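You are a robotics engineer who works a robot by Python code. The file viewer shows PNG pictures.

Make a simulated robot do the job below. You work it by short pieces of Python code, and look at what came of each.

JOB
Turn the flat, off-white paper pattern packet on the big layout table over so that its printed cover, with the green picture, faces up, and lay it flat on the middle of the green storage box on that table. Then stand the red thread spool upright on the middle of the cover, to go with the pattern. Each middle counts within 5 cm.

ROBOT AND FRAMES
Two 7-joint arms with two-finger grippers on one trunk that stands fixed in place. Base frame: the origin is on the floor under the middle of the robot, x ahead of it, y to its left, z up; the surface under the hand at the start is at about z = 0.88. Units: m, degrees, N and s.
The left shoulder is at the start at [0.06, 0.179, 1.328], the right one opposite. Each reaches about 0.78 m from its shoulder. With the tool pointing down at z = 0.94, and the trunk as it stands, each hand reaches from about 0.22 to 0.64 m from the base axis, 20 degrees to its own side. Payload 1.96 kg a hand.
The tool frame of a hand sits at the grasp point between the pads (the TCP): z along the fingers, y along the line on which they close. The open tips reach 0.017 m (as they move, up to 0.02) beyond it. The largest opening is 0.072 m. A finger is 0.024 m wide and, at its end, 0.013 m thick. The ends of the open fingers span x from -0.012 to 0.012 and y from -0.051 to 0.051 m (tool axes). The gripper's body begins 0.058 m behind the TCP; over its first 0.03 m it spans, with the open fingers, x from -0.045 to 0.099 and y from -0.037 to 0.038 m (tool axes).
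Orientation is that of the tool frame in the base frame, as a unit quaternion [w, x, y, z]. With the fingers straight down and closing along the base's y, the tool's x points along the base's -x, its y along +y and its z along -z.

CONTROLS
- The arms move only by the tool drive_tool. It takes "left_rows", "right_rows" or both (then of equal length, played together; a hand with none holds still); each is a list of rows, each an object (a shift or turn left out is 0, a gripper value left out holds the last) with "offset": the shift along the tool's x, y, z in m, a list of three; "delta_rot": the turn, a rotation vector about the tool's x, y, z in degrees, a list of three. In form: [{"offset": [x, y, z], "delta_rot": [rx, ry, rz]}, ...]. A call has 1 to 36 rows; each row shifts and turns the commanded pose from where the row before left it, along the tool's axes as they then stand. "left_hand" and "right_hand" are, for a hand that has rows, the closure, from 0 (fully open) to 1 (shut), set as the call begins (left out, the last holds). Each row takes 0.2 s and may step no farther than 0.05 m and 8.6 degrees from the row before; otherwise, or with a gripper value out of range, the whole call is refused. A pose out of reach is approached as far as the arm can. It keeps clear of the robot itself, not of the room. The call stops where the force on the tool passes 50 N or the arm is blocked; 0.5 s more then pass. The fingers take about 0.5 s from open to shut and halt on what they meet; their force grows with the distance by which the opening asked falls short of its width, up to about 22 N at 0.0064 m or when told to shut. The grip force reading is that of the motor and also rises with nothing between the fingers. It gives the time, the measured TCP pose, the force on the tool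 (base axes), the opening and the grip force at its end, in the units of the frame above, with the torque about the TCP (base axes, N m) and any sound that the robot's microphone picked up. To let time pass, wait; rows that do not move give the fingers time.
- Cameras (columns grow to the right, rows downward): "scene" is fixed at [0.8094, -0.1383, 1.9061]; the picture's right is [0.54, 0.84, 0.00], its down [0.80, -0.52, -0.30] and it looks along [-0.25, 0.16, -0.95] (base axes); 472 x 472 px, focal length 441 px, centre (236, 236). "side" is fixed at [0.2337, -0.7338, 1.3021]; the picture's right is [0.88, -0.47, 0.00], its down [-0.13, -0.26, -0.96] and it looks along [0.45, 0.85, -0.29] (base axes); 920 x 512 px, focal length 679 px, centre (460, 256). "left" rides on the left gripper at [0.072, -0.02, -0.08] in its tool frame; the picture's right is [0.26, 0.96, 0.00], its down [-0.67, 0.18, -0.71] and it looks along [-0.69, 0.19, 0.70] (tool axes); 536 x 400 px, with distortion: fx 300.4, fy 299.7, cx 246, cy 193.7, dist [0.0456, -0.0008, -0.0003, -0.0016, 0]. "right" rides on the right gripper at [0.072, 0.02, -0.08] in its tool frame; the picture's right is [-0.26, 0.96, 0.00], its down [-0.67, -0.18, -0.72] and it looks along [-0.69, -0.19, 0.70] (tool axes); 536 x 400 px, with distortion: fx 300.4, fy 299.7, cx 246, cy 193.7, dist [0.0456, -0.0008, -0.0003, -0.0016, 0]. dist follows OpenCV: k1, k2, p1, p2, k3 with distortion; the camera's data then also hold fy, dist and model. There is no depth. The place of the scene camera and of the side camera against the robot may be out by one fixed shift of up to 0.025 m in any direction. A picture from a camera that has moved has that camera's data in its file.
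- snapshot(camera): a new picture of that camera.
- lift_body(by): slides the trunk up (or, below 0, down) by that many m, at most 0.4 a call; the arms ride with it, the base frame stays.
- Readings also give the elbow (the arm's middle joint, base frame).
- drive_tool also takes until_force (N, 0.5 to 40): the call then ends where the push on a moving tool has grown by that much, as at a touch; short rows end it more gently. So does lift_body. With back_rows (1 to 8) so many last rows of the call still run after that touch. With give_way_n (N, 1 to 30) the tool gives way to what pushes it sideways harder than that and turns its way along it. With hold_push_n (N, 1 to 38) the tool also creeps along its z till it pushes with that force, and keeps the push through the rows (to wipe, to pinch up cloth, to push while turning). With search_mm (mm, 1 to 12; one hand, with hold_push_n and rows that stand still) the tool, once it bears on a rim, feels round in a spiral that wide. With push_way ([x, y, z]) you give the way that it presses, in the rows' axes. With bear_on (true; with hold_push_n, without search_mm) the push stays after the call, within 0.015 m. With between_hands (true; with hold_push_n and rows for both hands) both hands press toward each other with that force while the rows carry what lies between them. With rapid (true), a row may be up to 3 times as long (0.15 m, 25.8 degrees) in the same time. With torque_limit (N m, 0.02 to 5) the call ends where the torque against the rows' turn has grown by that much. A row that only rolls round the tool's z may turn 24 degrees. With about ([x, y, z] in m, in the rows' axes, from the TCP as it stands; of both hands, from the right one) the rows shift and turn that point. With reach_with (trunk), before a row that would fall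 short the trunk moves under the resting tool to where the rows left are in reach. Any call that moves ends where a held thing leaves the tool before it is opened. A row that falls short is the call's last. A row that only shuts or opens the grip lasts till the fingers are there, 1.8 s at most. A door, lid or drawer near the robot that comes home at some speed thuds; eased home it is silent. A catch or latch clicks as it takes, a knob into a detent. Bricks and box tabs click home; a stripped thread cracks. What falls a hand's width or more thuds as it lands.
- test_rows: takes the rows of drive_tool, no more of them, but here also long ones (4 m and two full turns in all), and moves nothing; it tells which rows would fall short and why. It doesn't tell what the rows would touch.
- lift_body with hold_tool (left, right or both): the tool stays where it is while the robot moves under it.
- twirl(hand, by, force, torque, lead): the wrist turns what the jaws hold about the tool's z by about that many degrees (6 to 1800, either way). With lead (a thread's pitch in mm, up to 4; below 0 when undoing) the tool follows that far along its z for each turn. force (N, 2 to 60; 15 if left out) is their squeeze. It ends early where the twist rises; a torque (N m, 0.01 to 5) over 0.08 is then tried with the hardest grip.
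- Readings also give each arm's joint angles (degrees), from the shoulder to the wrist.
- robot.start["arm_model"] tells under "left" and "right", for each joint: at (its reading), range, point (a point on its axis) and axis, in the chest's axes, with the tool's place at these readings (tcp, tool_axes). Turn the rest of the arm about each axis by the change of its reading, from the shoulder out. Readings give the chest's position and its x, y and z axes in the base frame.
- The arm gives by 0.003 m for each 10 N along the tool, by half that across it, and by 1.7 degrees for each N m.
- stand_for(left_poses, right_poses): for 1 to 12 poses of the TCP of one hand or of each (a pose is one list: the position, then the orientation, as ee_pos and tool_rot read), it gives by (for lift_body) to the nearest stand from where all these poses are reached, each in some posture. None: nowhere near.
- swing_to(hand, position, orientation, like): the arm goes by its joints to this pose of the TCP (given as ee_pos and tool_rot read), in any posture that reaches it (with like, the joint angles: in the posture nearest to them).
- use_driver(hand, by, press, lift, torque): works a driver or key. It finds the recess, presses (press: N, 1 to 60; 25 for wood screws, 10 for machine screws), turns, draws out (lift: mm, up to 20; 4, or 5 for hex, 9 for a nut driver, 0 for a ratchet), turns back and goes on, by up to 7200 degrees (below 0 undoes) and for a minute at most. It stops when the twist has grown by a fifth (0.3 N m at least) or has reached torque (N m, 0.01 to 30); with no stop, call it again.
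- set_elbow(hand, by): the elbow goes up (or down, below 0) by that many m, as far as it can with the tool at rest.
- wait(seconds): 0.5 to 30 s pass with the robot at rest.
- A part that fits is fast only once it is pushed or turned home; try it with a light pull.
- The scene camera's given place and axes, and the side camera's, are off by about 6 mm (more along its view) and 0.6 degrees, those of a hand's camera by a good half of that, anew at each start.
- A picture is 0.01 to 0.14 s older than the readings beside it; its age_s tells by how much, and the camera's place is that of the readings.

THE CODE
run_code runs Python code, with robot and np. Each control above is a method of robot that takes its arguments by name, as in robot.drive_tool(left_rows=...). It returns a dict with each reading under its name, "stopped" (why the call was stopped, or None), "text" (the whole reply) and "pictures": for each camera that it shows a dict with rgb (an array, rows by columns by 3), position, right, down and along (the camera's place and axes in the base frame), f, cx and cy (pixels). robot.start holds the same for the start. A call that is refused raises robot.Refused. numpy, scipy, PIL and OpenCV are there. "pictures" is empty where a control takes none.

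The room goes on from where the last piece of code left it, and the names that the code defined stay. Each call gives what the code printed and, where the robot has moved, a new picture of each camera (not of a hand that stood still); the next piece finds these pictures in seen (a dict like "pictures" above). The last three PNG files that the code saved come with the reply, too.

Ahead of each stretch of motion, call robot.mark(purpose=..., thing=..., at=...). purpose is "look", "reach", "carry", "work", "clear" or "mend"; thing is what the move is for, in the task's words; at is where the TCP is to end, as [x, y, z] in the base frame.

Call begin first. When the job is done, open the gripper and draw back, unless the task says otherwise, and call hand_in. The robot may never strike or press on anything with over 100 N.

Request:
begin()

```text
The code runs in /workdir/runs/start0.
time: 0.0
left_ee_pos: [0.5281, 0.2274, 1.1714]
left_tool_rot: [0.0, 0.0, 1.0, 0.0]
left_contact_force: [-1.0, 0.2, 1.1]
left_wrist_torque: [0.0, 0.03, 0.01]
left_finger_gap: 0.072
left_grip_force: 0.0
left_joint angles: [6.2, 38.7, 0.3, 87.5, -0.2, 53.7, -5.8]
left_elbow: [0.2573, 0.1996, 1.515]
right_ee_pos: [0.4974, -0.2486, 1.1922]
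right_tool_rot: [-0.001, -0.001, 1.0, 0.001]
right_contact_force: [-0.7, 0.3, 0.9]
right_wrist_torque: [0.0, -0.02, -0.01]
right_finger_gap: 0.0721
right_grip_force: 0.0
right_joint angles: [-5.9, 32.4, -19.3, 95.7, 12.7, 54.0, -18.2]
right_elbow: [0.2335, -0.1734, 1.5362]
trunk travel left (down, up): [-0.873, 0.117]
chest position: [0.0032, 0.0004, 1.3261]
chest axes: [[1.0, 0.0004, -0.0024], [-0.0004, 1.0, 0.0], [0.0024, 0.0, 1.0]]
at 0 s; pictures: scene, right, left, side
```

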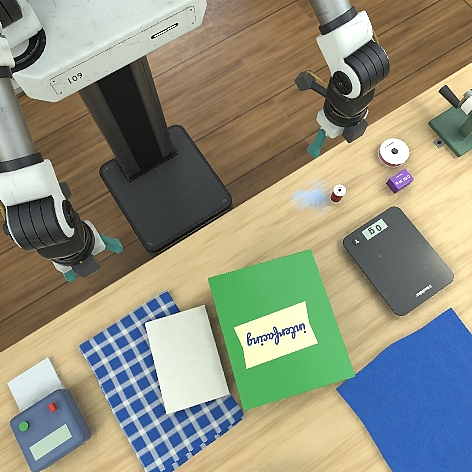

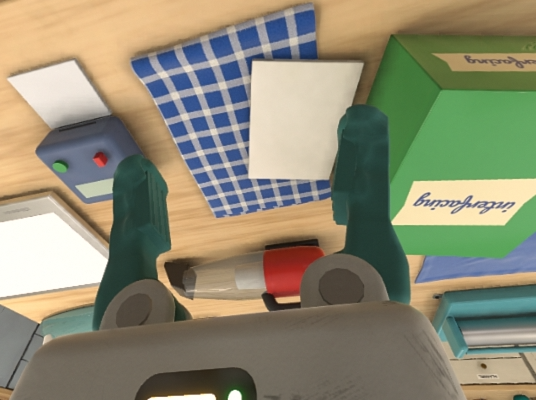

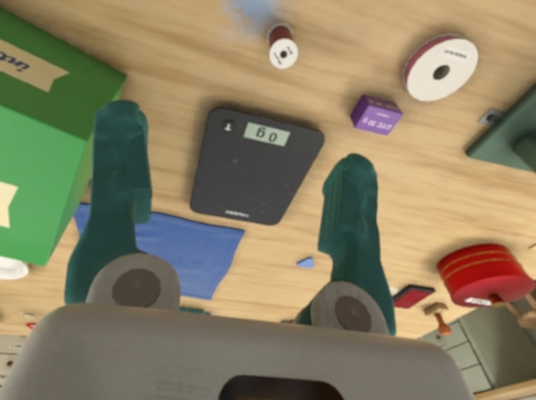

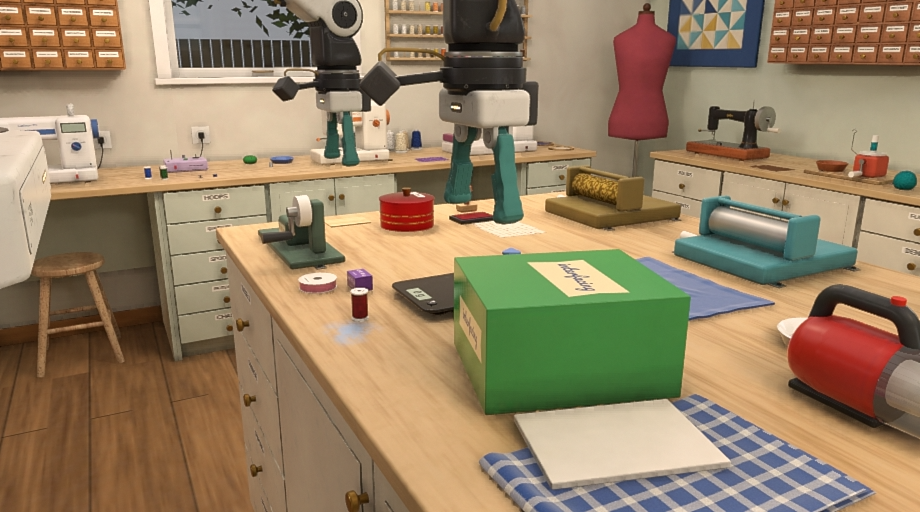

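```python
import numpy as np, cv2
from PIL import Image
S=robot.start
print(S.keys())
P=S['pictures']
for k,v in P.items():
    print(k,{a:b for a,b in v.items() if a!='rgb'})
def crop(p,box,sc,name):
    im=Image.fromarray(p['rgb'].astype('uint8')).crop(box)
    im=im.resize((im.width*sc,im.height*sc),Image.BICUBIC); im.save(name)
crop(P['scene'],(60,230,380,472),4,'a.png')
crop(P['side'],(430,230,900,512),3,'b.png')
crop(P['right'],(110,0,536,270),3,'c.png')
print(S['arm_model'])
```

```text
dict_keys(['stopped', 'text', 'time', 'left_ee_pos', 'left_tool_rot', 'left_contact_force', 'left_wrist_torque', 'left_finger_gap', 'left_grip_force', 'left_joint angles', 'left_elbow', 'right_ee_pos', 'right_tool_rot', 'right_contact_force', 'right_wrist_torque', 'right_finger_gap', 'right_grip_force', 'right_joint angles', 'right_elbow', 'trunk travel left (down, up)', 'chest position', 'chest axes', 'pictures', 'arm_model'])
scene {'position': array([ 0.8094, -0.1383,  1.9061]), 'right': array([0.5441, 0.839 , 0.    ]), 'down': array([ 0.8005, -0.5192, -0.2996]), 'along': array([-0.2514,  0.163 , -0.9541]), 'f': 441.4, 'cx': 236.0, 'cy': 236.0, 'age_s': 0.085}
right {'position': array([ 0.4252, -0.2306,  1.2717]), 'right': array([0.2598, 0.9657, 0.001 ]), 'down': array([ 0.6742, -0.1822,  0.7157]), 'along': array([ 0.6914, -0.1853, -0.6984]), 'f': 300.4, 'cx': 246.0, 'cy': 193.7, 'fy': 299.7, 'dist': array([ 0.0456, -0.0008, -0.0003, -0.0016,  0.    ]), 'model': 'radial', 'age_s': 0.026}
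left {'position': array([0.4576, 0.2092, 1.2514]), 'right': array([-0.2625,  0.965 , -0.0013]), 'down': array([0.6751, 0.1845, 0.7143]), 'along': array([ 0.6895,  0.1866, -0.6998]), 'f': 300.4, 'cx': 246.0, 'cy': 193.7, 'fy': 299.7, 'dist': array([ 0.0456, -0.0008, -0.0003, -0.0016,  0.    ]), 'model': 'radial', 'age_s': 0.02}
side {'position': array([ 0.2337, -0.7338,  1.3021]), 'right': array([ 0.8848, -0.466 ,  0.    ]), 'down': array([-0.1346, -0.2556, -0.9574]), 'along': array([ 0.4461,  0.847 , -0.2889]), 'f': 678.7, 'cx': 460.0, 'cy': 256.0, 'age_s': 0.106}
{'left': {'at': [6.2, 38.7, 0.33, 87.51, -0.24, 53.7, -5.78], 'range': [[-129.0, 129.0], [-18.0, 155.0], [-147.0, 147.0], [2.0, 147.0], [-164.0, 164.0], [-115.0, 55.0], [-172.0, 172.0]], 'point': [[0.057, 0.1785, -0.0995], [0.0568, 0.1785, 0.0005], [0.107, 0.184, 0.0639], [0.2509, 0.1994, 0.1901], [0.3517, 0.2098, 0.159], [0.5229, 0.2271, 0.0337], [0.5232, 0.2272, -0.0363]], 'axis': [[-0.0024, 0.0, 1.0], [-0.1079, 0.9942, -0.0002], [-0.6197, -0.0675, -0.7819], [-0.1035, 0.9946, -0.0038], [-0.8042, -0.0814, 0.5888], [-0.101, 0.9949, -0.0004], [-0.004, 0.0, 1.0]], 'slides': [False, False, False, False, False, False, False], 'tcp': [0.5237, 0.2272, -0.1543], 'tool_axes': [[-1.0, -0.0003, -0.004], [-0.0003, 1.0, 0.0], [0.004, 0.0, -1.0]]}, 'right': {'at': [-5.86, 32.36, -19.28, 95.72, 12.74, 53.97, -18.2], 'range': [[-129.0, 129.0], [-18.0, 155.0], [-147.0, 147.0], [2.0, 147.0], [-164.0, 164.0], [-115.0, 55.0], [-172.0, 172.0]], 'point': [[0.057, -0.1786, -0.0995], [0.0568, -0.1786, 0.0005], [0.0997, -0.1742, 0.069], [0.2286, -0.1724, 0.2115], [0.3269, -0.1965, 0.1802], [0.4911, -0.2501, 0.0557], [0.4914, -0.25, -0.0143]], 'axis': [[0.0024, 0.0, -1.0], [-0.102, 0.9948, -0.0002], [0.5304, 0.0546, 0.846], [0.1816, 0.9674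, -0.1763], [0.771, -0.2514, -0.5851], [0.3117, 0.9502, 0.0025], [0.0045, 0.0012, -1.0]], 'slides': [False, False, False, False, False, False, False], 'tcp': [0.4919, -0.2498, -0.1323], 'tool_axes': [[-1.0, -0.0007, -0.0045], [-0.0007, 1.0, 0.0012], [0.0045, 0.0012, -1.0]]}}
at 0 s; pictures: a.png, b.png, c.png
```

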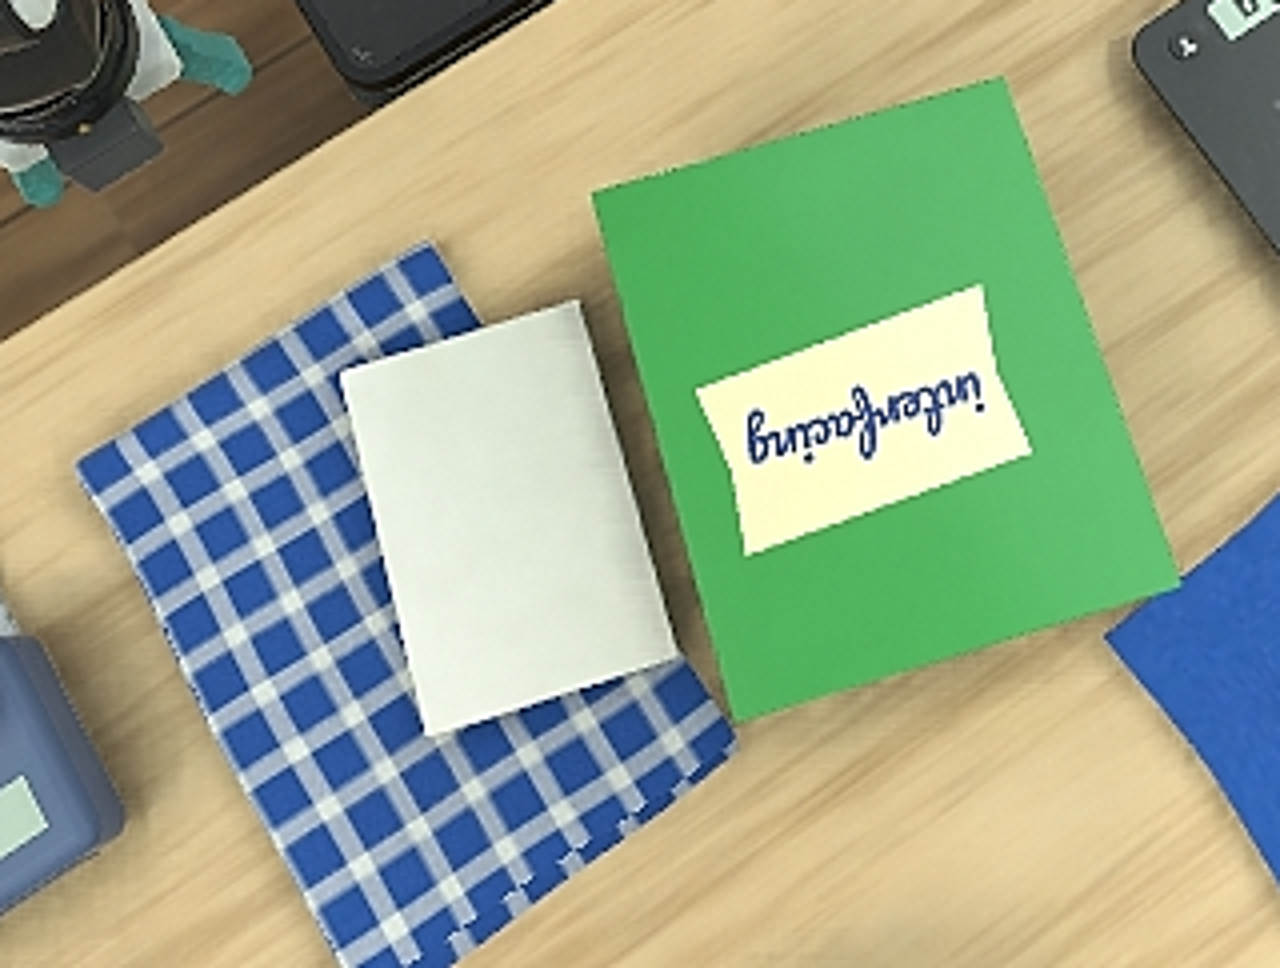

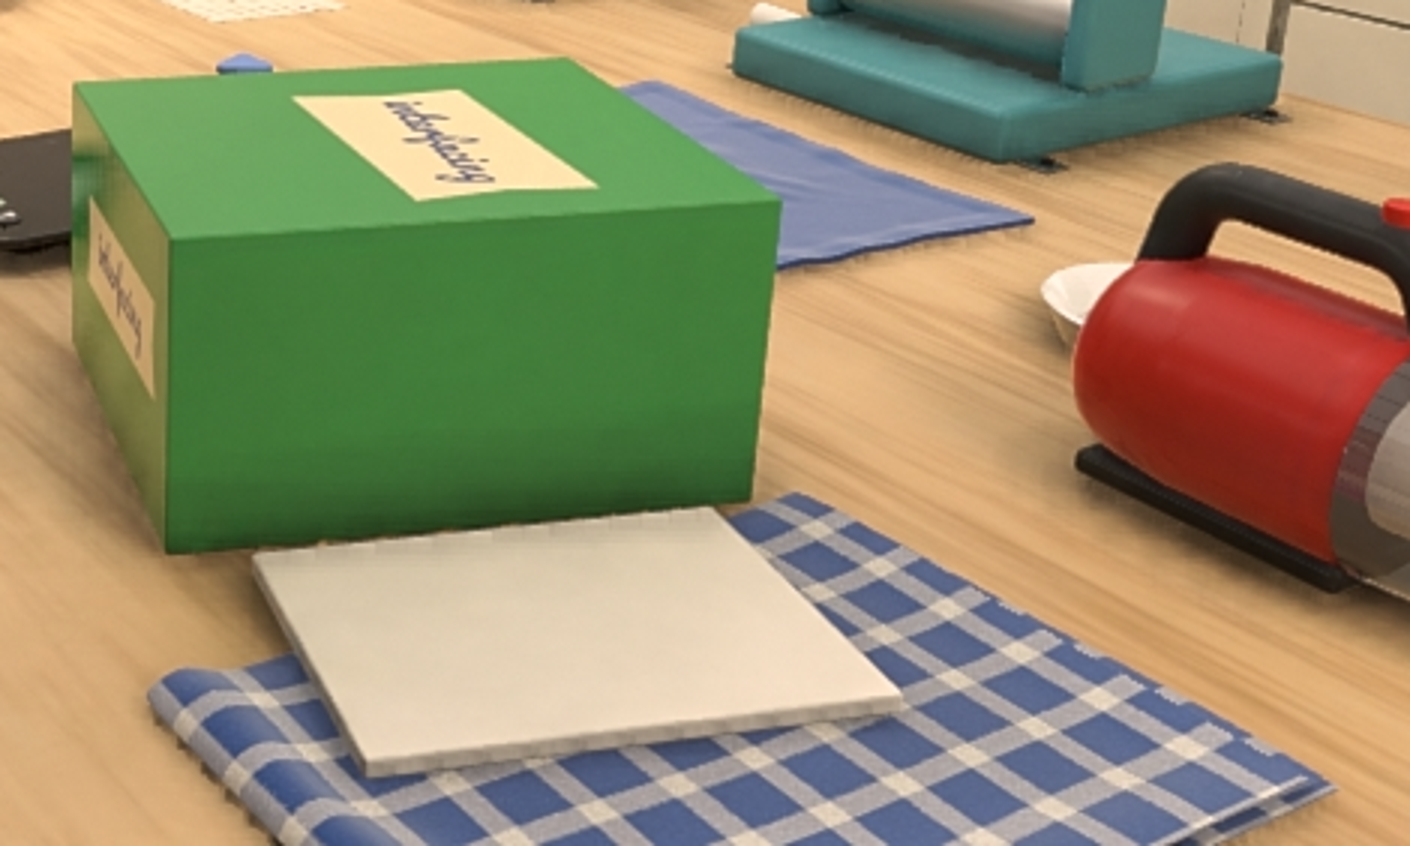

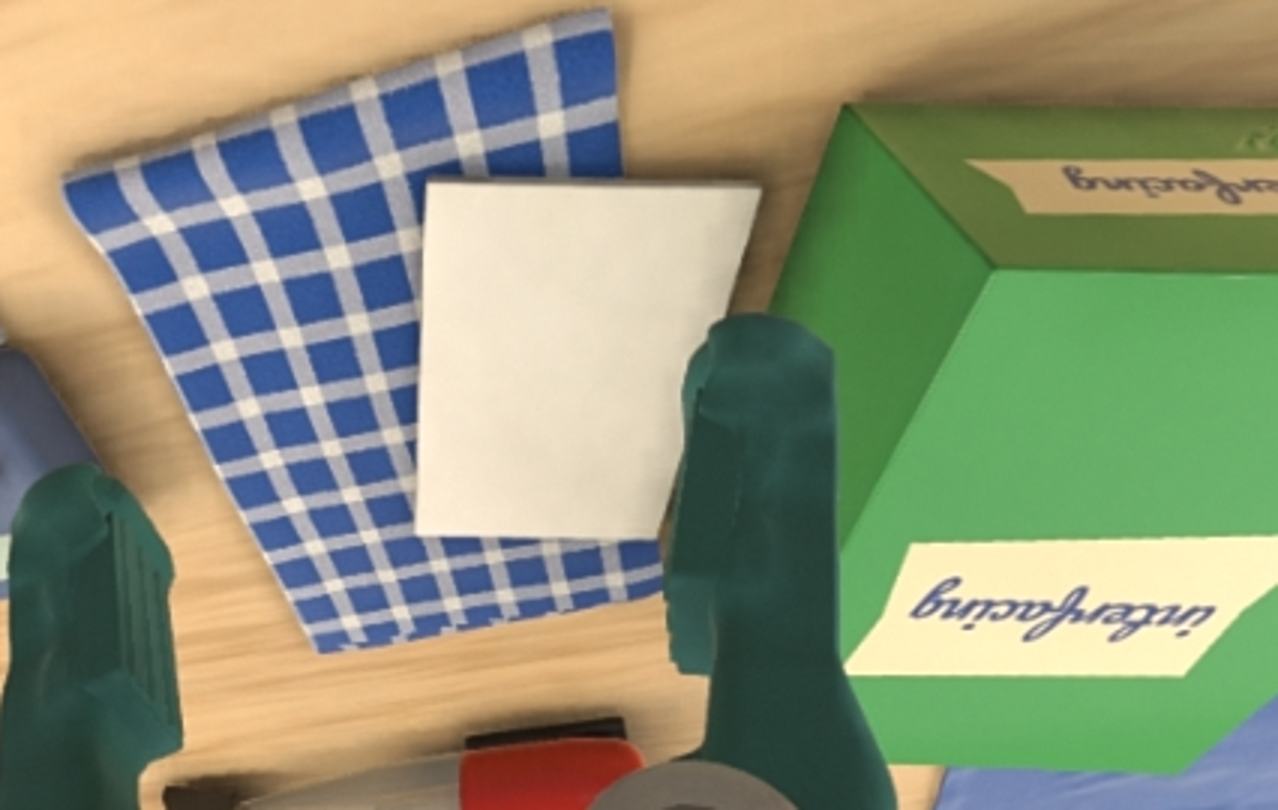

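```python
from scipy.spatial.transform import Rotation as Rot
np.set_printoptions(precision=4,suppress=True)
def ray(p,u,v):
    if 'dist' in p:
        K=np.array([[p['f'],0,p['cx']],[0,p['fy'],p['cy']],[0,0,1]])
        x,y=cv2.undistortPoints(np.array([[[u,v]]],float),K,np.array(p['dist'],float))[0,0]
    else:
        x,y=(u-p['cx'])/p['f'],(v-p['cy'])/p['f']
    d=np.array(p['along'])+x*np.array(p['right'])+y*np.array(p['down'])
    return np.array(p['position']),d/np.linalg.norm(d)
def proj(p,X):
    X=np.array(X,float)-p['position']
    c=np.array([X@p['right'],X@p['down'],X@p['along']])
    if 'dist' in p:
        K=np.array([[p['f'],0,p['cx']],[0,p['fy'],p['cy']],[0,0,1]])
        return cv2.projectPoints(c[None],np.zeros(3),np.zeros(3),K,np.array(p['dist'],float))[0][0,0]
    return np.array([p['cx']+p['f']*c[0]/c[2],p['cy']+p['f']*c[1]/c[2]])
def atz(p,u,v,z):
    o,d=ray(p,u,v); return o+d*(z-o[2])/d[2]
def tri(*obs):
    A=np.zeros((3,3));b=np.zeros(3);R=[]
    for p,u,v in obs:
        o,d=ray(p,u,v);M=np.eye(3)-np.outer(d,d);A+=M;b+=M@o;R.append((o,M))
    X=np.linalg.solve(A,b)
    return X,[round(float(np.linalg.norm(M@(X-o))),4) for o,M in R]
sc=lambda u,v:(P['scene'],60+u/4-.5,230+v/4-.5)
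sd=lambda u,v:(P['side'],430+u/3-.5,230+v/3-.5)
rt=lambda u,v:(P['right'],110+u/3-.5,v/3-.5)
pts={
'pk_near_R':[sc(340,372),sd(366,765),rt(427,182)],
'pk_near_L':[sc(578,300),sd(254,553),rt(761,187)],
'pk_far_L':[sc(680,656),sd(712,507),rt(657,540)],
'pk_far_R':[sc(427,736),sd(903,697),rt(415,534)],
'bx_near_R':[sc(592,193),sd(171,240),rt(995,269)],
'bx_near_L':[sc(1003,76),sd(74,82)],
'bx_far_L':[sc(1181,585),sd(567,57)],
'bx_far_R':[sc(736,723),sd(781,200)],
'bx_near_R_bot':[sd(165,553),rt(845,104)],
'fab_near_L':[sc(432,240),sd(150,690),rt(609,9)],
'fab_far_L':[sc(738,748),sd(797,492)],
'fab_near_R':[sc(75,463),rt(63,180)],
'fab_far_R':[sd(1337,790),rt(316,653)],
'lab1':[sc(696,389),sd(416,200),rt(910,544)],
'lab2':[sc(745,556),sd(599,187),rt(845,673)],
'lab3':[sc(1032,452),sd(461,90),rt(1185,676)],
}
for k,o in pts.items():
    print(k,*tri(*o))
crop(P['scene'],(280,120,440,260),6,'a.png')
crop(P['side'],(280,250,440,360),6,'b.png')
crop(P['left'],(0,0,420,280),3,'c.png')
```

```text
pk_near_R [ 0.5905 -0.2569  0.8767] [0.0089, 0.0061, 0.0119]
pk_near_L [ 0.6318 -0.1188  0.8746] [0.0064, 0.0071, 0.0108]
pk_far_L [ 0.8301 -0.1748  0.8738] [0.0056, 0.0065, 0.0093]
pk_far_R [ 0.7874 -0.3134  0.8754] [0.0081, 0.0068, 0.0116]
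bx_near_R [ 0.6116 -0.0846  1.0031] [0.0041, 0.0059, 0.0074]
bx_near_L [0.6807 0.1325 1.0064] [0.0006, 0.0006]
bx_far_L [0.935  0.0564 1.0045] [0.0027, 0.0027]
bx_far_R [ 0.8687 -0.1588  1.0062] [0.0038, 0.0038]
bx_near_R_bot [ 0.5988 -0.0969  0.8792] [0.0037, 0.0037]
fab_near_L [ 0.5513 -0.1742  0.8685] [0.0088, 0.0069, 0.013]
fab_far_L [ 0.8888 -0.1677  0.8686] [0.0047, 0.0047]
fab_near_R [ 0.5511 -0.419   0.8476] [0.0078, 0.0078]
fab_far_R [ 0.866  -0.4146  0.8802] [0.0026, 0.0026]
lab1 [ 0.7265 -0.0944  1.0048] [0.0036, 0.0055, 0.0066]
lab2 [ 0.8069 -0.1159  1.005 ] [0.0033, 0.005, 0.0046]
lab3 [0.8451 0.0309 1.0047] [0.0013, 0.0026, 0.0023]
at 0 s; pictures: a.png, b.png, c.png
```

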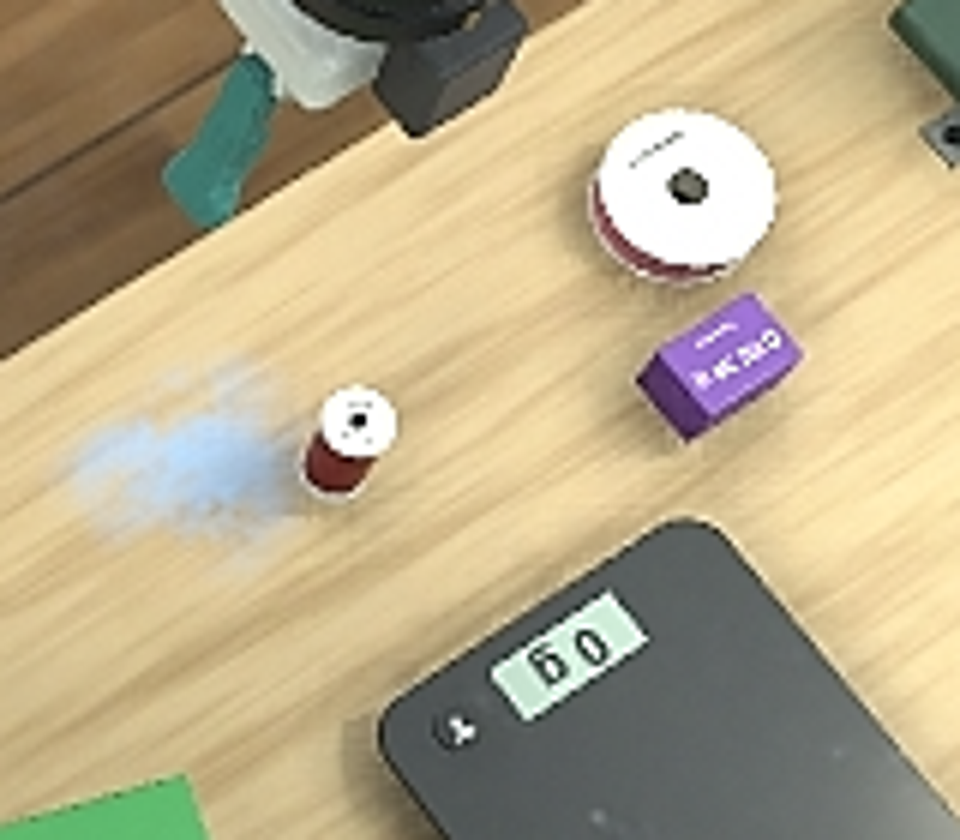

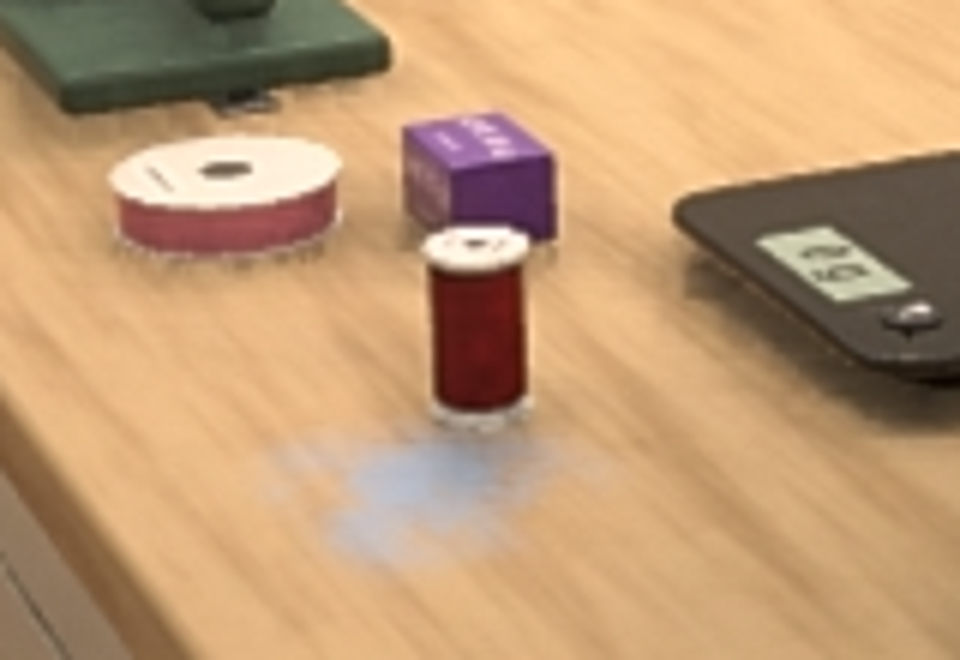

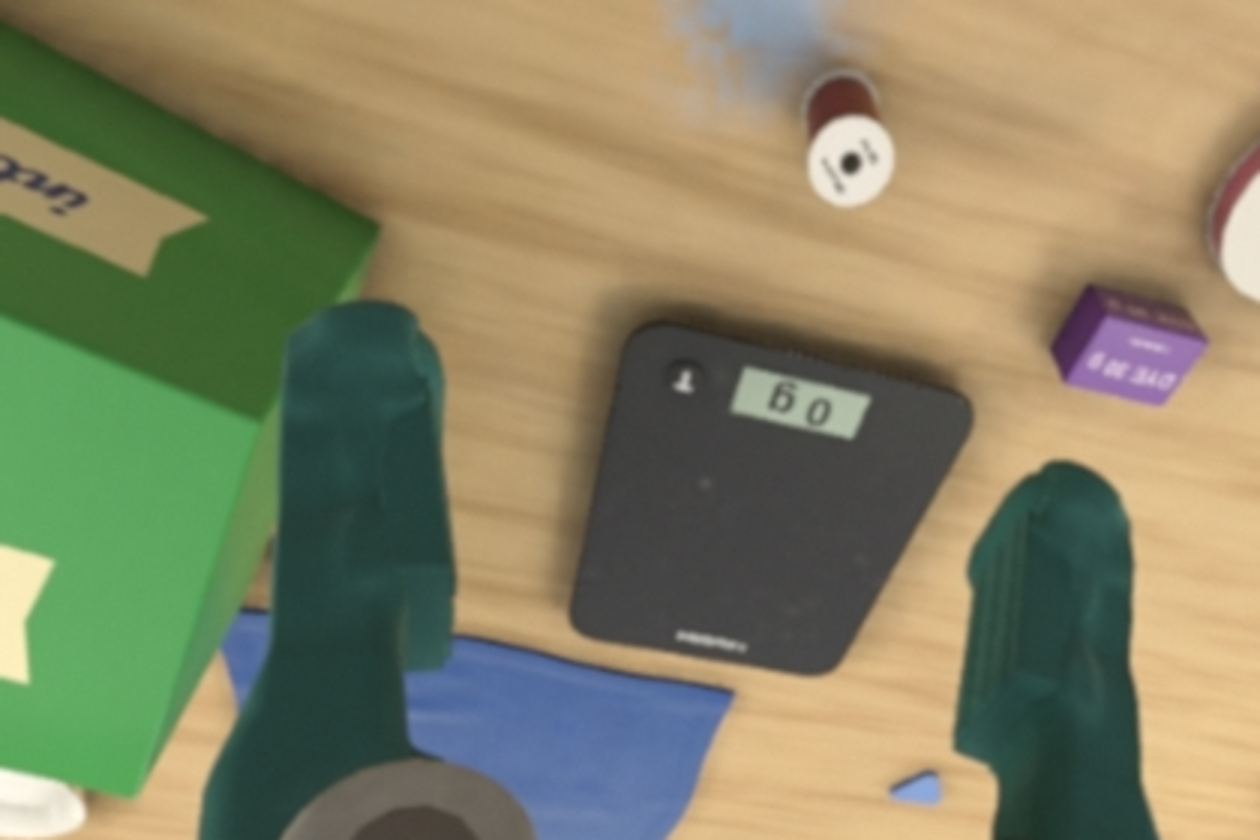

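```python
crop(P['side'],(260,40,560,240),4,'a.png')
crop(P['scene'],(0,150,180,370),5,'b.png')
crop(P['side'],(460,380,760,512),5,'c.png')
```

```text
at 0 s; pictures: a.png, b.png, c.png
```

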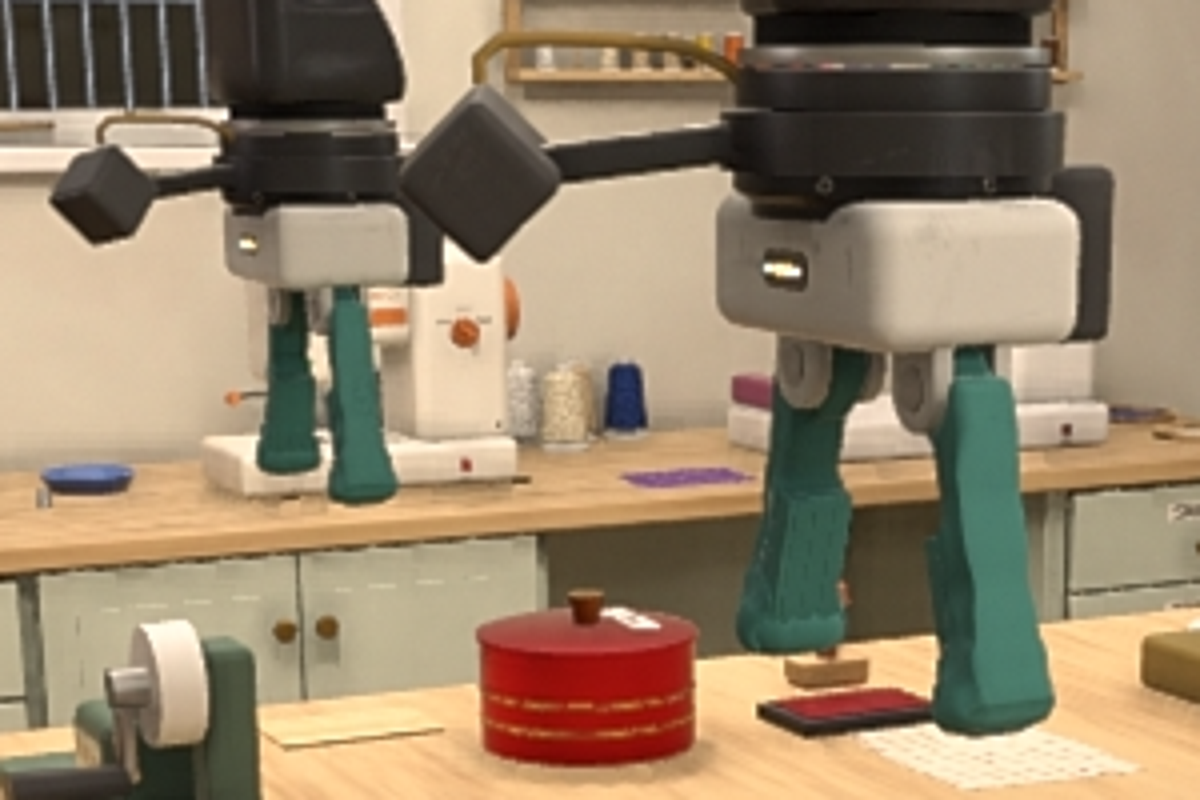

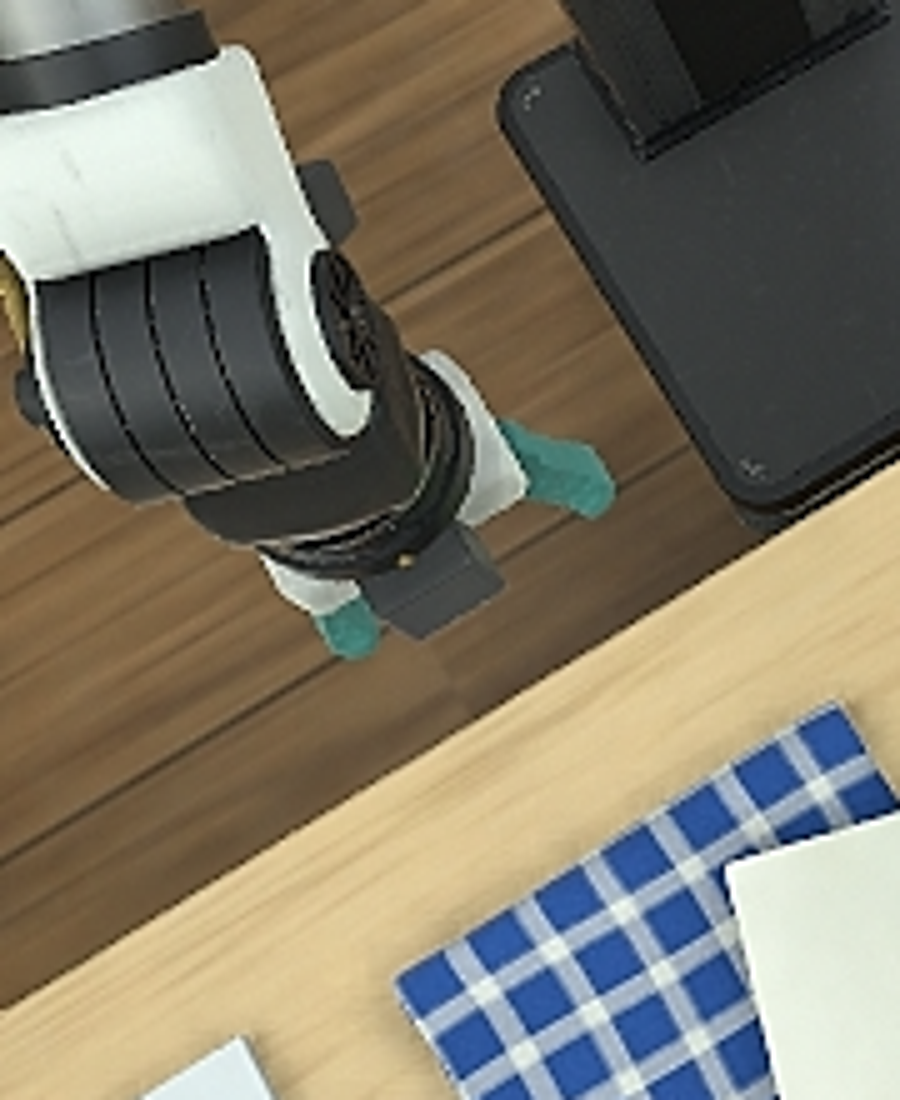

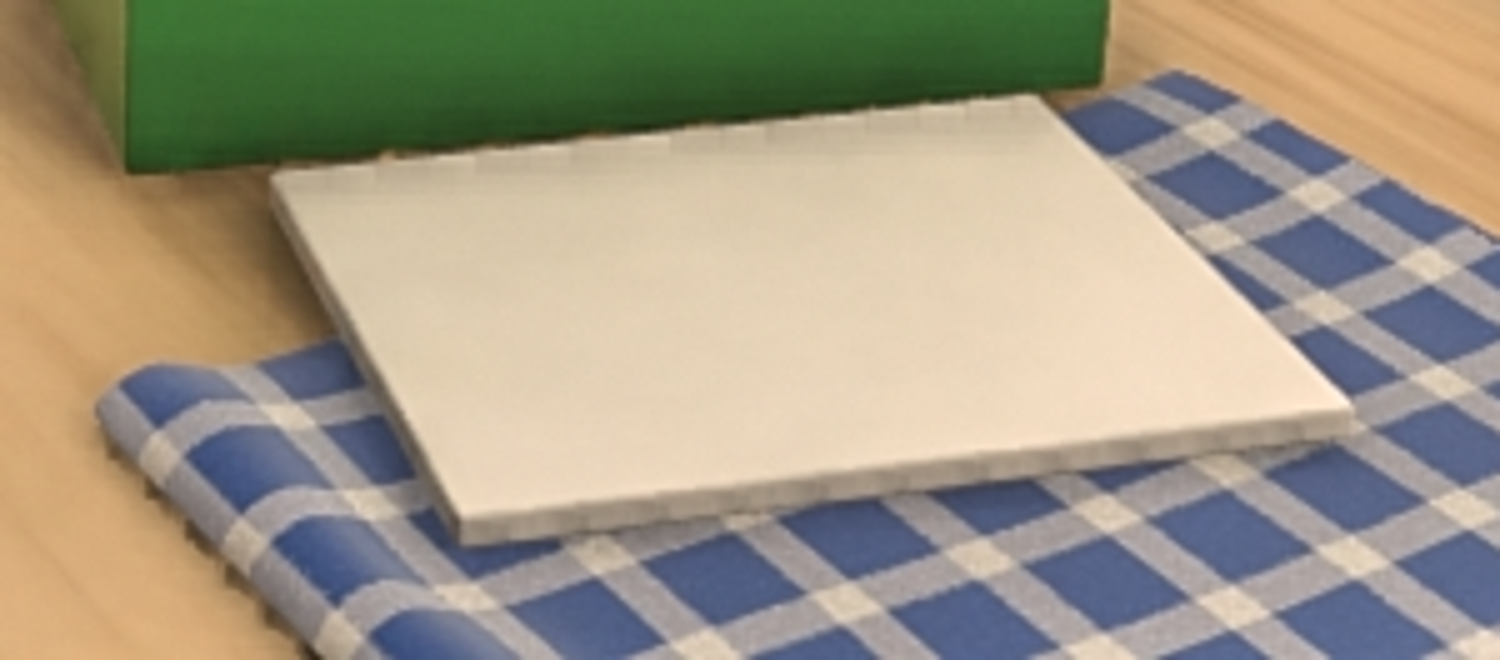

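```python
from scipy.optimize import least_squares
def C(name,x0,y0,s): return lambda u,v:(name,x0+u/s-.5,y0+v/s-.5)
sc=C('scene',60,230,4); sd=C('side',430,230,3); rt=C('right',110,0,3)
sc2=C('scene',280,120,6); sd2=C('side',280,250,6); lf=C('left',0,0,3)
sd3=C('side',260,40,4); sc3=C('scene',0,150,5); sd4=C('side',460,380,5)
pts={
'pk_near_R':[sc(340,372),sd4(460,519),rt(427,182)],
'pk_near_L':[sc(578,300),sd4(273,173),rt(761,187)],
'pk_far_L':[sc(680,656),sd4(1036,95),rt(657,540)],
'pk_far_R':[sc(427,736),sd4(1353,408),rt(415,534)],
'bx_near_R':[sc(592,193),sd(171,240),rt(995,269)],
'bx_near_L':[sc(1003,76),sd(74,82),lf(259,421)],
'bx_far_L':[sc(1181,585),sd(567,57),lf(135,798)],
'bx_far_R':[sc(736,723),sd(781,200)],
'bx_near_R_bot':[sd(165,553),rt(845,104)],
'bx_near_L_bot':[sd(73,345),lf(382,228)],
'bx_far_R_bot':[sd4(1103,85)],
'fab_far_L':[sc(738,748),sd(797,492)],
'fab_far_R':[sd(1337,790),rt(316,653)],
'lab1':[sc(696,389),sd(416,200),rt(910,544)],
'lab2':[sc(745,556),sd(599,187),rt(845,673)],
'lab3':[sc(1032,452),sd(461,90),rt(1185,676),lf(29,685)],
'lab4':[sc(982,284),sd(293,97),lf(55,562)],
'spool_top':[sc2(358,420),sd2(476,243),lf(851,162)],
'ribbon':[sc2(688,186),sd2(225,169),('left',441,72)],
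'dye1':[sc2(803,354),sd2(500,113),lf(1165,405)],
'dye2':[sc2(712,421),sd2(555,153),lf(1064,381)],
'disp1':[sc2(489,673),sd2(836,302),lf(743,366)],
'disp2':[sc2(608,591),sd2(755,236),lf(871,396)],
'disp3':[sc2(648,638),sd2(828,227),lf(855,439)],
'disp4':[sc2(528,722),sd2(912,290),lf(731,411)],
'bluec':[('scene',451,307),sd(655,81),lf(735,691)],
}
def TR(r,h):
    q=r[h+'_tool_rot']; return np.array(r[h+'_ee_pos']),Rot.from_quat([q[1],q[2],q[3],q[0]]).as_matrix()
pr,Rr=TR(S,'right'); pl,Rl=TR(S,'left')
known=[(pr+Rr@[0,-.0435,.015],sd3(993,720)),(pr+Rr@[0,.0435,.015],sd3(792,640)),
       (pl+Rl@[0,-.0435,.015],sd3(363,496)),(pl+Rl@[0,.0435,.015],sd3(288,467)),
       (pr+Rr@[0,.0445,.011],sc3(592,490))]
for X,(c,u,v) in known: print(proj(P[c],X),u,v)
cams=['scene','side','left','right']
def adj(p,d):
    q=dict(p); R=Rot.from_rotvec(d[3:6]).as_matrix()
    q['position']=p['position']+d[:3]
    for k in('right','down','along'): q[k]=R@p[k]
    return q
names=list(pts)
X0=np.array([tri(*[(P[c],u,v) for c,u,v in pts[n]])[0] if len(pts[n])>1 else atz(P[pts[n][0][0]],*pts[n][0][1:],0.87) for n in names])
def unpack(x):
    sh=x[:3]; D=x[3:27].reshape(4,6); Q={}
    for i,c in enumerate(cams):
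        d=D[i].copy()
        if i<2: d[:3]+=sh
        Q[c]=adj(P[c],d)
    return sh,D,Q,dict(zip(names,x[27:].reshape(-1,3)))
def res(x):
    sh,D,Q,X=unpack(x); r=list(sh/0.015)
    for i in range(4):
        s=1 if i<2 else .55
        r+=list(D[i,:3]/(.005*s))+list(D[i,3:]/np.radians(.45*s))
    for n in names:
        for c,u,v in pts[n]: r+=list((proj(Q[c],X[n])-[u,v])/0.6)
    for Xk,(c,u,v) in known: r+=list((proj(Q[c],Xk)-[u,v])/2)
    top=['bx_near_R','bx_near_L','bx_far_L','bx_far_R','lab1','lab2','lab3','lab4']
    zt=np.mean([X[n][2] for n in top]); r+=[(X[n][2]-zt)/.0005 for n in top]
    bot=['bx_near_R','bx_near_L','bx_far_R']
    zb=np.mean([X[n+'_bot'][2] for n in bot])
    for n in bot: r+=list((X[n][:2]-X[n+'_bot'][:2])/.0005)+[(X[n+'_bot'][2]-zb)/.0005]
    return np.array(r)
sol=least_squares(res,np.r_[np.zeros(27),X0.ravel()],x_scale=0.01)
sh,D,Q,X=unpack(sol.x)
print(sol.cost,len(sol.fun),sh);print(D[:,:3],np.degrees(D[:,3:]))
for n in names: print(n,X[n],[np.round(proj(Q[c],X[n])-[u,v],1).tolist() for c,u,v in pts[n]])
zt=X['bx_near_R_bot'][2]
for c,u,v in [sc3(0,1010),sc3(900,462),sc2(0,360),sc2(590,0),('side',410,511),('side',217,230)]:
    print('edge',atz(Q[c],u,v,zt))
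```

```text
[495.3878 219.0444] 507.75 219.5
[445.1393 198.3102] 457.5 199.5
[340.6652 159.842 ] 350.25 163.5
[322.389  152.0262] 331.5 156.25
[105.195  236.8491] 117.9 247.5
10061.304805079973 198 [-0.0388 -0.0222  0.0116]
[[-0.0791 -0.0343  0.0028]
 [ 0.0748  0.0318 -0.0015]
 [-0.0329  0.023   0.0102]
 [-0.0024  0.0066 -0.0082]] [[ 2.4348 -4.089  -3.9895]
 [ 0.0958  3.2644  2.0922]
 [ 1.9806 -1.0764 -2.52  ]
 [-0.2457  0.8463 -0.1807]]
pk_near_R [ 0.5628 -0.2576  0.8994] [[0.4, 5.5], [-4.7, 1.0], [-0.1, 2.9]]
pk_near_L [ 0.6001 -0.1279  0.895 ] [[-2.3, 2.6], [-1.2, 0.8], [1.7, 1.0]]
pk_far_L [ 0.7823 -0.1823  0.8899] [[0.4, -4.8], [3.1, -0.6], [-0.0, -1.1]]
pk_far_R [ 0.7399 -0.3141  0.8974] [[3.0, -2.0], [0.1, 0.2], [-2.5, 0.8]]
bx_near_R [ 0.5839 -0.0953  1.0134] [[2.5, 7.2], [-3.7, 3.4], [1.6, -0.4]]
bx_near_L [0.6438 0.1242 1.01  ] [[-1.5, -0.7], [-5.0, -1.4], [0.8, 2.5]]
bx_far_L [0.8895 0.0349 1.0109] [[-3.3, -7.0], [8.0, -7.8], [2.1, -5.0]]
bx_far_R [ 0.8118 -0.1764  1.0115] [[1.8, -6.5], [1.0, -0.5]]
bx_near_R_bot [ 0.5833 -0.0941  0.8785] [[2.1, 4.0], [0.8, 0.3]]
bx_near_L_bot [0.6427 0.126  0.874 ] [[-0.7, -3.2], [-4.9, 2.4]]
bx_far_R_bot [ 0.8108 -0.1748  0.8774] [[3.0, 1.7]]
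fab_far_L [ 0.8347 -0.1785  0.8788] [[1.0, -9.4], [5.2, -0.2]]
fab_far_R [ 0.8337 -0.4012  0.8832] [[0.1, -0.2], [-0.0, -0.5]]
lab1 [ 0.6886 -0.1074  1.0131] [[2.2, 3.3], [-1.0, 1.3], [-0.3, -1.7]]
lab2 [ 0.7621 -0.1281  1.0121] [[3.8, -1.7], [-0.1, -0.8], [-2.9, -1.3]]
lab3 [0.8029 0.0118 1.0111] [[-1.7, -2.1], [4.0, -4.3], [0.6, -0.6], [0.6, -2.8]]
lab4 [0.7248 0.0424 1.0108] [[-1.7, 0.1], [0.1, -2.1], [0.3, 0.0]]
spool_top [0.5573 0.3161 0.9093] [[-3.1, -2.7], [-1.0, 2.1], [0.0, 2.8]]
ribbon [0.5507 0.5427 0.866 ] [[-1.9, -4.5], [5.1, 0.5], [0.7, -0.6]]
dye1 [0.6447 0.5202 0.8784] [[-1.8, -3.7], [7.5, -1.8], [1.7, -3.0]]
dye2 [0.6423 0.4619 0.8805] [[-2.8, -4.0], [6.7, -1.0], [1.8, -1.7]]
disp1 [0.6698 0.3036 0.8766] [[-4.1, -3.4], [5.0, -1.0], [2.2, -0.6]]
disp2 [0.6736 0.3723 0.875 ] [[-3.4, -3.4], [5.9, -1.4], [2.2, -1.5]]
disp3 [0.6999 0.3731 0.8741] [[-3.3, -3.3], [6.8, -2.4], [2.6, -2.7]]
disp4 [0.6958 0.3038 0.8762] [[-3.9, -3.5], [6.0, -1.9], [2.5, -1.7]]
bluec [1.0645 0.3394 0.835 ] [[13.3, 41.9], [-51.0, 16.1], [-17.5, 14.6]]
edge [ 0.4138 -0.5412  0.8785]
edge [ 0.4392 -0.0785  0.8785]
edge [0.4524 0.2233 0.8785]
edge [0.4701 0.5545 0.8785]
edge [ 0.4421 -0.2037  0.8785]
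edge [0.4091 1.0127 0.8785]
at 0 s; pictures: none, as the robot has not moved
```

```python
pts['bluec']=[('scene',451,307),lf(735,691)]
X0=np.array([tri(*[(P[c],u,v) for c,u,v in pts[n]])[0] if len(pts[n])>1 else atz(P[pts[n][0][0]],*pts[n][0][1:],0.87) for n in names])
sol=least_squares(res,np.r_[np.zeros(27),X0.ravel()],x_scale=0.01,loss='soft_l1')
sh,D,Q,X=unpack(sol.x)
print(sol.cost,len(sol.fun),sh);print(D[:,:3],np.degrees(D[:,3:]))
for n in names: print(n,X[n],[np.round(proj(Q[c],X[n])-[u,v],1).tolist() for c,u,v in pts[n]])
zt=X['bx_near_R_bot'][2]
for c,u,v in [sc3(0,1010),sc3(900,462),sc2(0,360),sc2(590,0),('side',424,511),('side',217,230)]:
    print('edge',atz(Q[c],u,v,zt))
for Xk,(c,u,v) in known: print(proj(Q[c],Xk),u,v)
crop(P['side'],(300,360,560,512),5,'c.png')
```

```text
24.835646008280023 196 [-0.0193 -0.008  -0.0052]
[[-0.003   0.0023 -0.0071]
 [ 0.0013 -0.0035  0.005 ]
 [-0.0005  0.0005 -0.0001]
 [-0.0022  0.001   0.0014]] [[-0.5487  0.4582 -0.226 ]
 [ 0.3867 -0.3193  0.0169]
 [ 0.1191  0.0039 -0.0043]
 [-0.3703  0.0039 -0.099 ]]
pk_near_R [ 0.5733 -0.2648  0.8906] [[0.1, 0.3], [-0.1, -0.0], [-0.1, 0.0]]
pk_near_L [ 0.6121 -0.1319  0.8917] [[-0.3, 0.1], [-0.4, 0.2], [0.2, 0.4]]
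pk_far_L [ 0.8039 -0.1867  0.8912] [[-0.1, 0.2], [-0.0, -0.0], [0.1, -0.0]]
pk_far_R [ 0.7642 -0.3207  0.8907] [[-0.1, 0.2], [-0.2, 0.1], [0.1, 0.1]]
bx_near_R [ 0.5921 -0.0987  1.0184] [[-0.2, 0.0], [0.3, -0.4], [0.4, -0.1]]
bx_near_L [0.6568 0.111  1.0187] [[0.1, 0.0], [-0.2, 0.2], [-0.0, 0.4]]
bx_far_L [0.9037 0.0344 1.0187] [[0.1, -0.5], [0.1, 0.2], [-0.1, 0.5]]
bx_far_R [ 0.8394 -0.1751  1.0186] [[-0.3, -0.4], [0.4, -0.4]]
bx_near_R_bot [ 0.5921 -0.0984  0.8805] [[0.7, 0.2], [-0.3, -0.4]]
bx_near_L_bot [0.657  0.1111 0.8802] [[0.2, -1.1], [-0.1, -1.0]]
bx_far_R_bot [ 0.8394 -0.1752  0.8802] [[-0.1, -0.2]]
fab_far_L [ 0.8574 -0.1842  0.884 ] [[0.1, -1.3], [0.4, 0.0]]
fab_far_R [ 0.8641 -0.4173  0.8796] [[-0.1, 0.1], [-0.0, 0.3]]
lab1 [ 0.703  -0.1084  1.019 ] [[-0.3, 0.3], [0.4, 0.3], [0.5, -0.4]]
lab2 [ 0.7813 -0.1288  1.0187] [[1.0, -0.4], [-0.3, -0.0], [-1.6, 0.5]]
lab3 [0.8175 0.0118 1.0191] [[0.4, 0.3], [-0.3, -0.0], [-0.4, -0.1], [0.1, -0.2]]
lab4 [0.7383 0.0385 1.0191] [[0.0, 0.3], [0.0, 0.2], [0.2, -0.3]]
spool_top [0.5646 0.2788 0.9302] [[0.2, 0.2], [-0.3, -0.0], [-0.1, -0.0]]
ribbon [0.5486 0.4712 0.8986] [[0.1, 0.3], [0.1, -0.2], [0.1, -0.2]]
dye1 [0.6349 0.4561 0.9086] [[0.2, -0.1], [-0.3, 0.0], [-0.2, 0.0]]
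dye2 [0.6358 0.407  0.9082] [[-0.2, -0.6], [-0.0, 0.4], [-0.0, 0.4]]
disp1 [0.6706 0.27   0.8979] [[-0.3, -0.1], [0.3, -0.0], [0.2, -0.0]]
disp2 [0.6701 0.3305 0.8992] [[0.0, -0.0], [-0.3, 0.2], [-0.1, 0.2]]
disp3 [0.695  0.332  0.8982] [[0.4, 0.2], [-0.3, -0.1], [-0.2, -0.1]]
disp4 [0.6953 0.2708 0.8974] [[-0.0, -0.0], [0.3, -0.2], [0.1, -0.2]]
bluec [0.9239 0.3348 0.881 ] [[-0.5, 0.3], [0.5, 0.3]]
edge [ 0.4479 -0.5697  0.8805]
edge [ 0.4503 -0.1008  0.8805]
edge [0.4483 0.1928 0.8805]
edge [0.4495 0.5049 0.8805]
edge [ 0.4469 -0.2328  0.8805]
edge [0.4492 1.0215 0.8805]
[507.2991 219.2887] 507.75 219.5
[457.1223 199.756 ] 457.5 199.5
[350.4117 163.4575] 350.25 163.5
[331.8139 155.9087] 331.5 156.25
[117.4488 245.0654] 117.9 247.5
at 0 s; pictures: c.png
```

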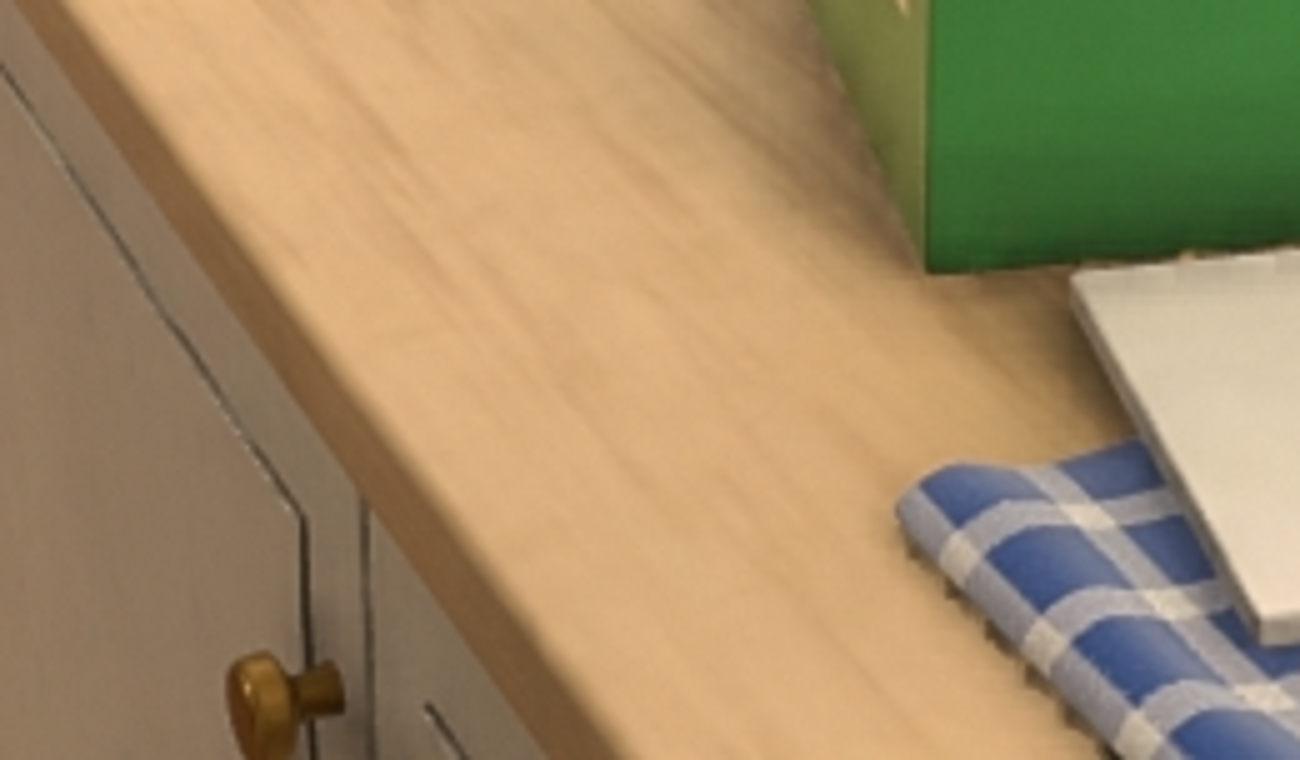

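```python
from PIL import ImageDraw
def cropm(p,box,s,name,marks=[],gain=1):
    im=Image.fromarray(np.clip(p['rgb']*float(gain),0,255).astype('uint8')).crop(box)
    im=im.resize((im.width*s,im.height*s),Image.BICUBIC); d=ImageDraw.Draw(im)
    for M in marks:
        u,v=proj(p,M); u=(u+.5-box[0])*s; v=(v+.5-box[1])*s
        d.ellipse((u-2,v-2,u+2,v+2),fill='red')
    im.save(name)
mk=[]
for n in ['pk_near_R','pk_near_L','pk_far_R','pk_far_L']:
    mk+=[X[n],np.r_[X[n][:2],0.8803]]
cropm(Q['side'],(475,400,585,500),11,'a.png',mk)
cropm(Q['right'],(240,35,380,95),10,'b.png',mk)
cropm(Q['side'],(640,385,890,512),6,'c.png',mk)
```

```text
at 0 s; pictures: a.png, b.png, c.png
```

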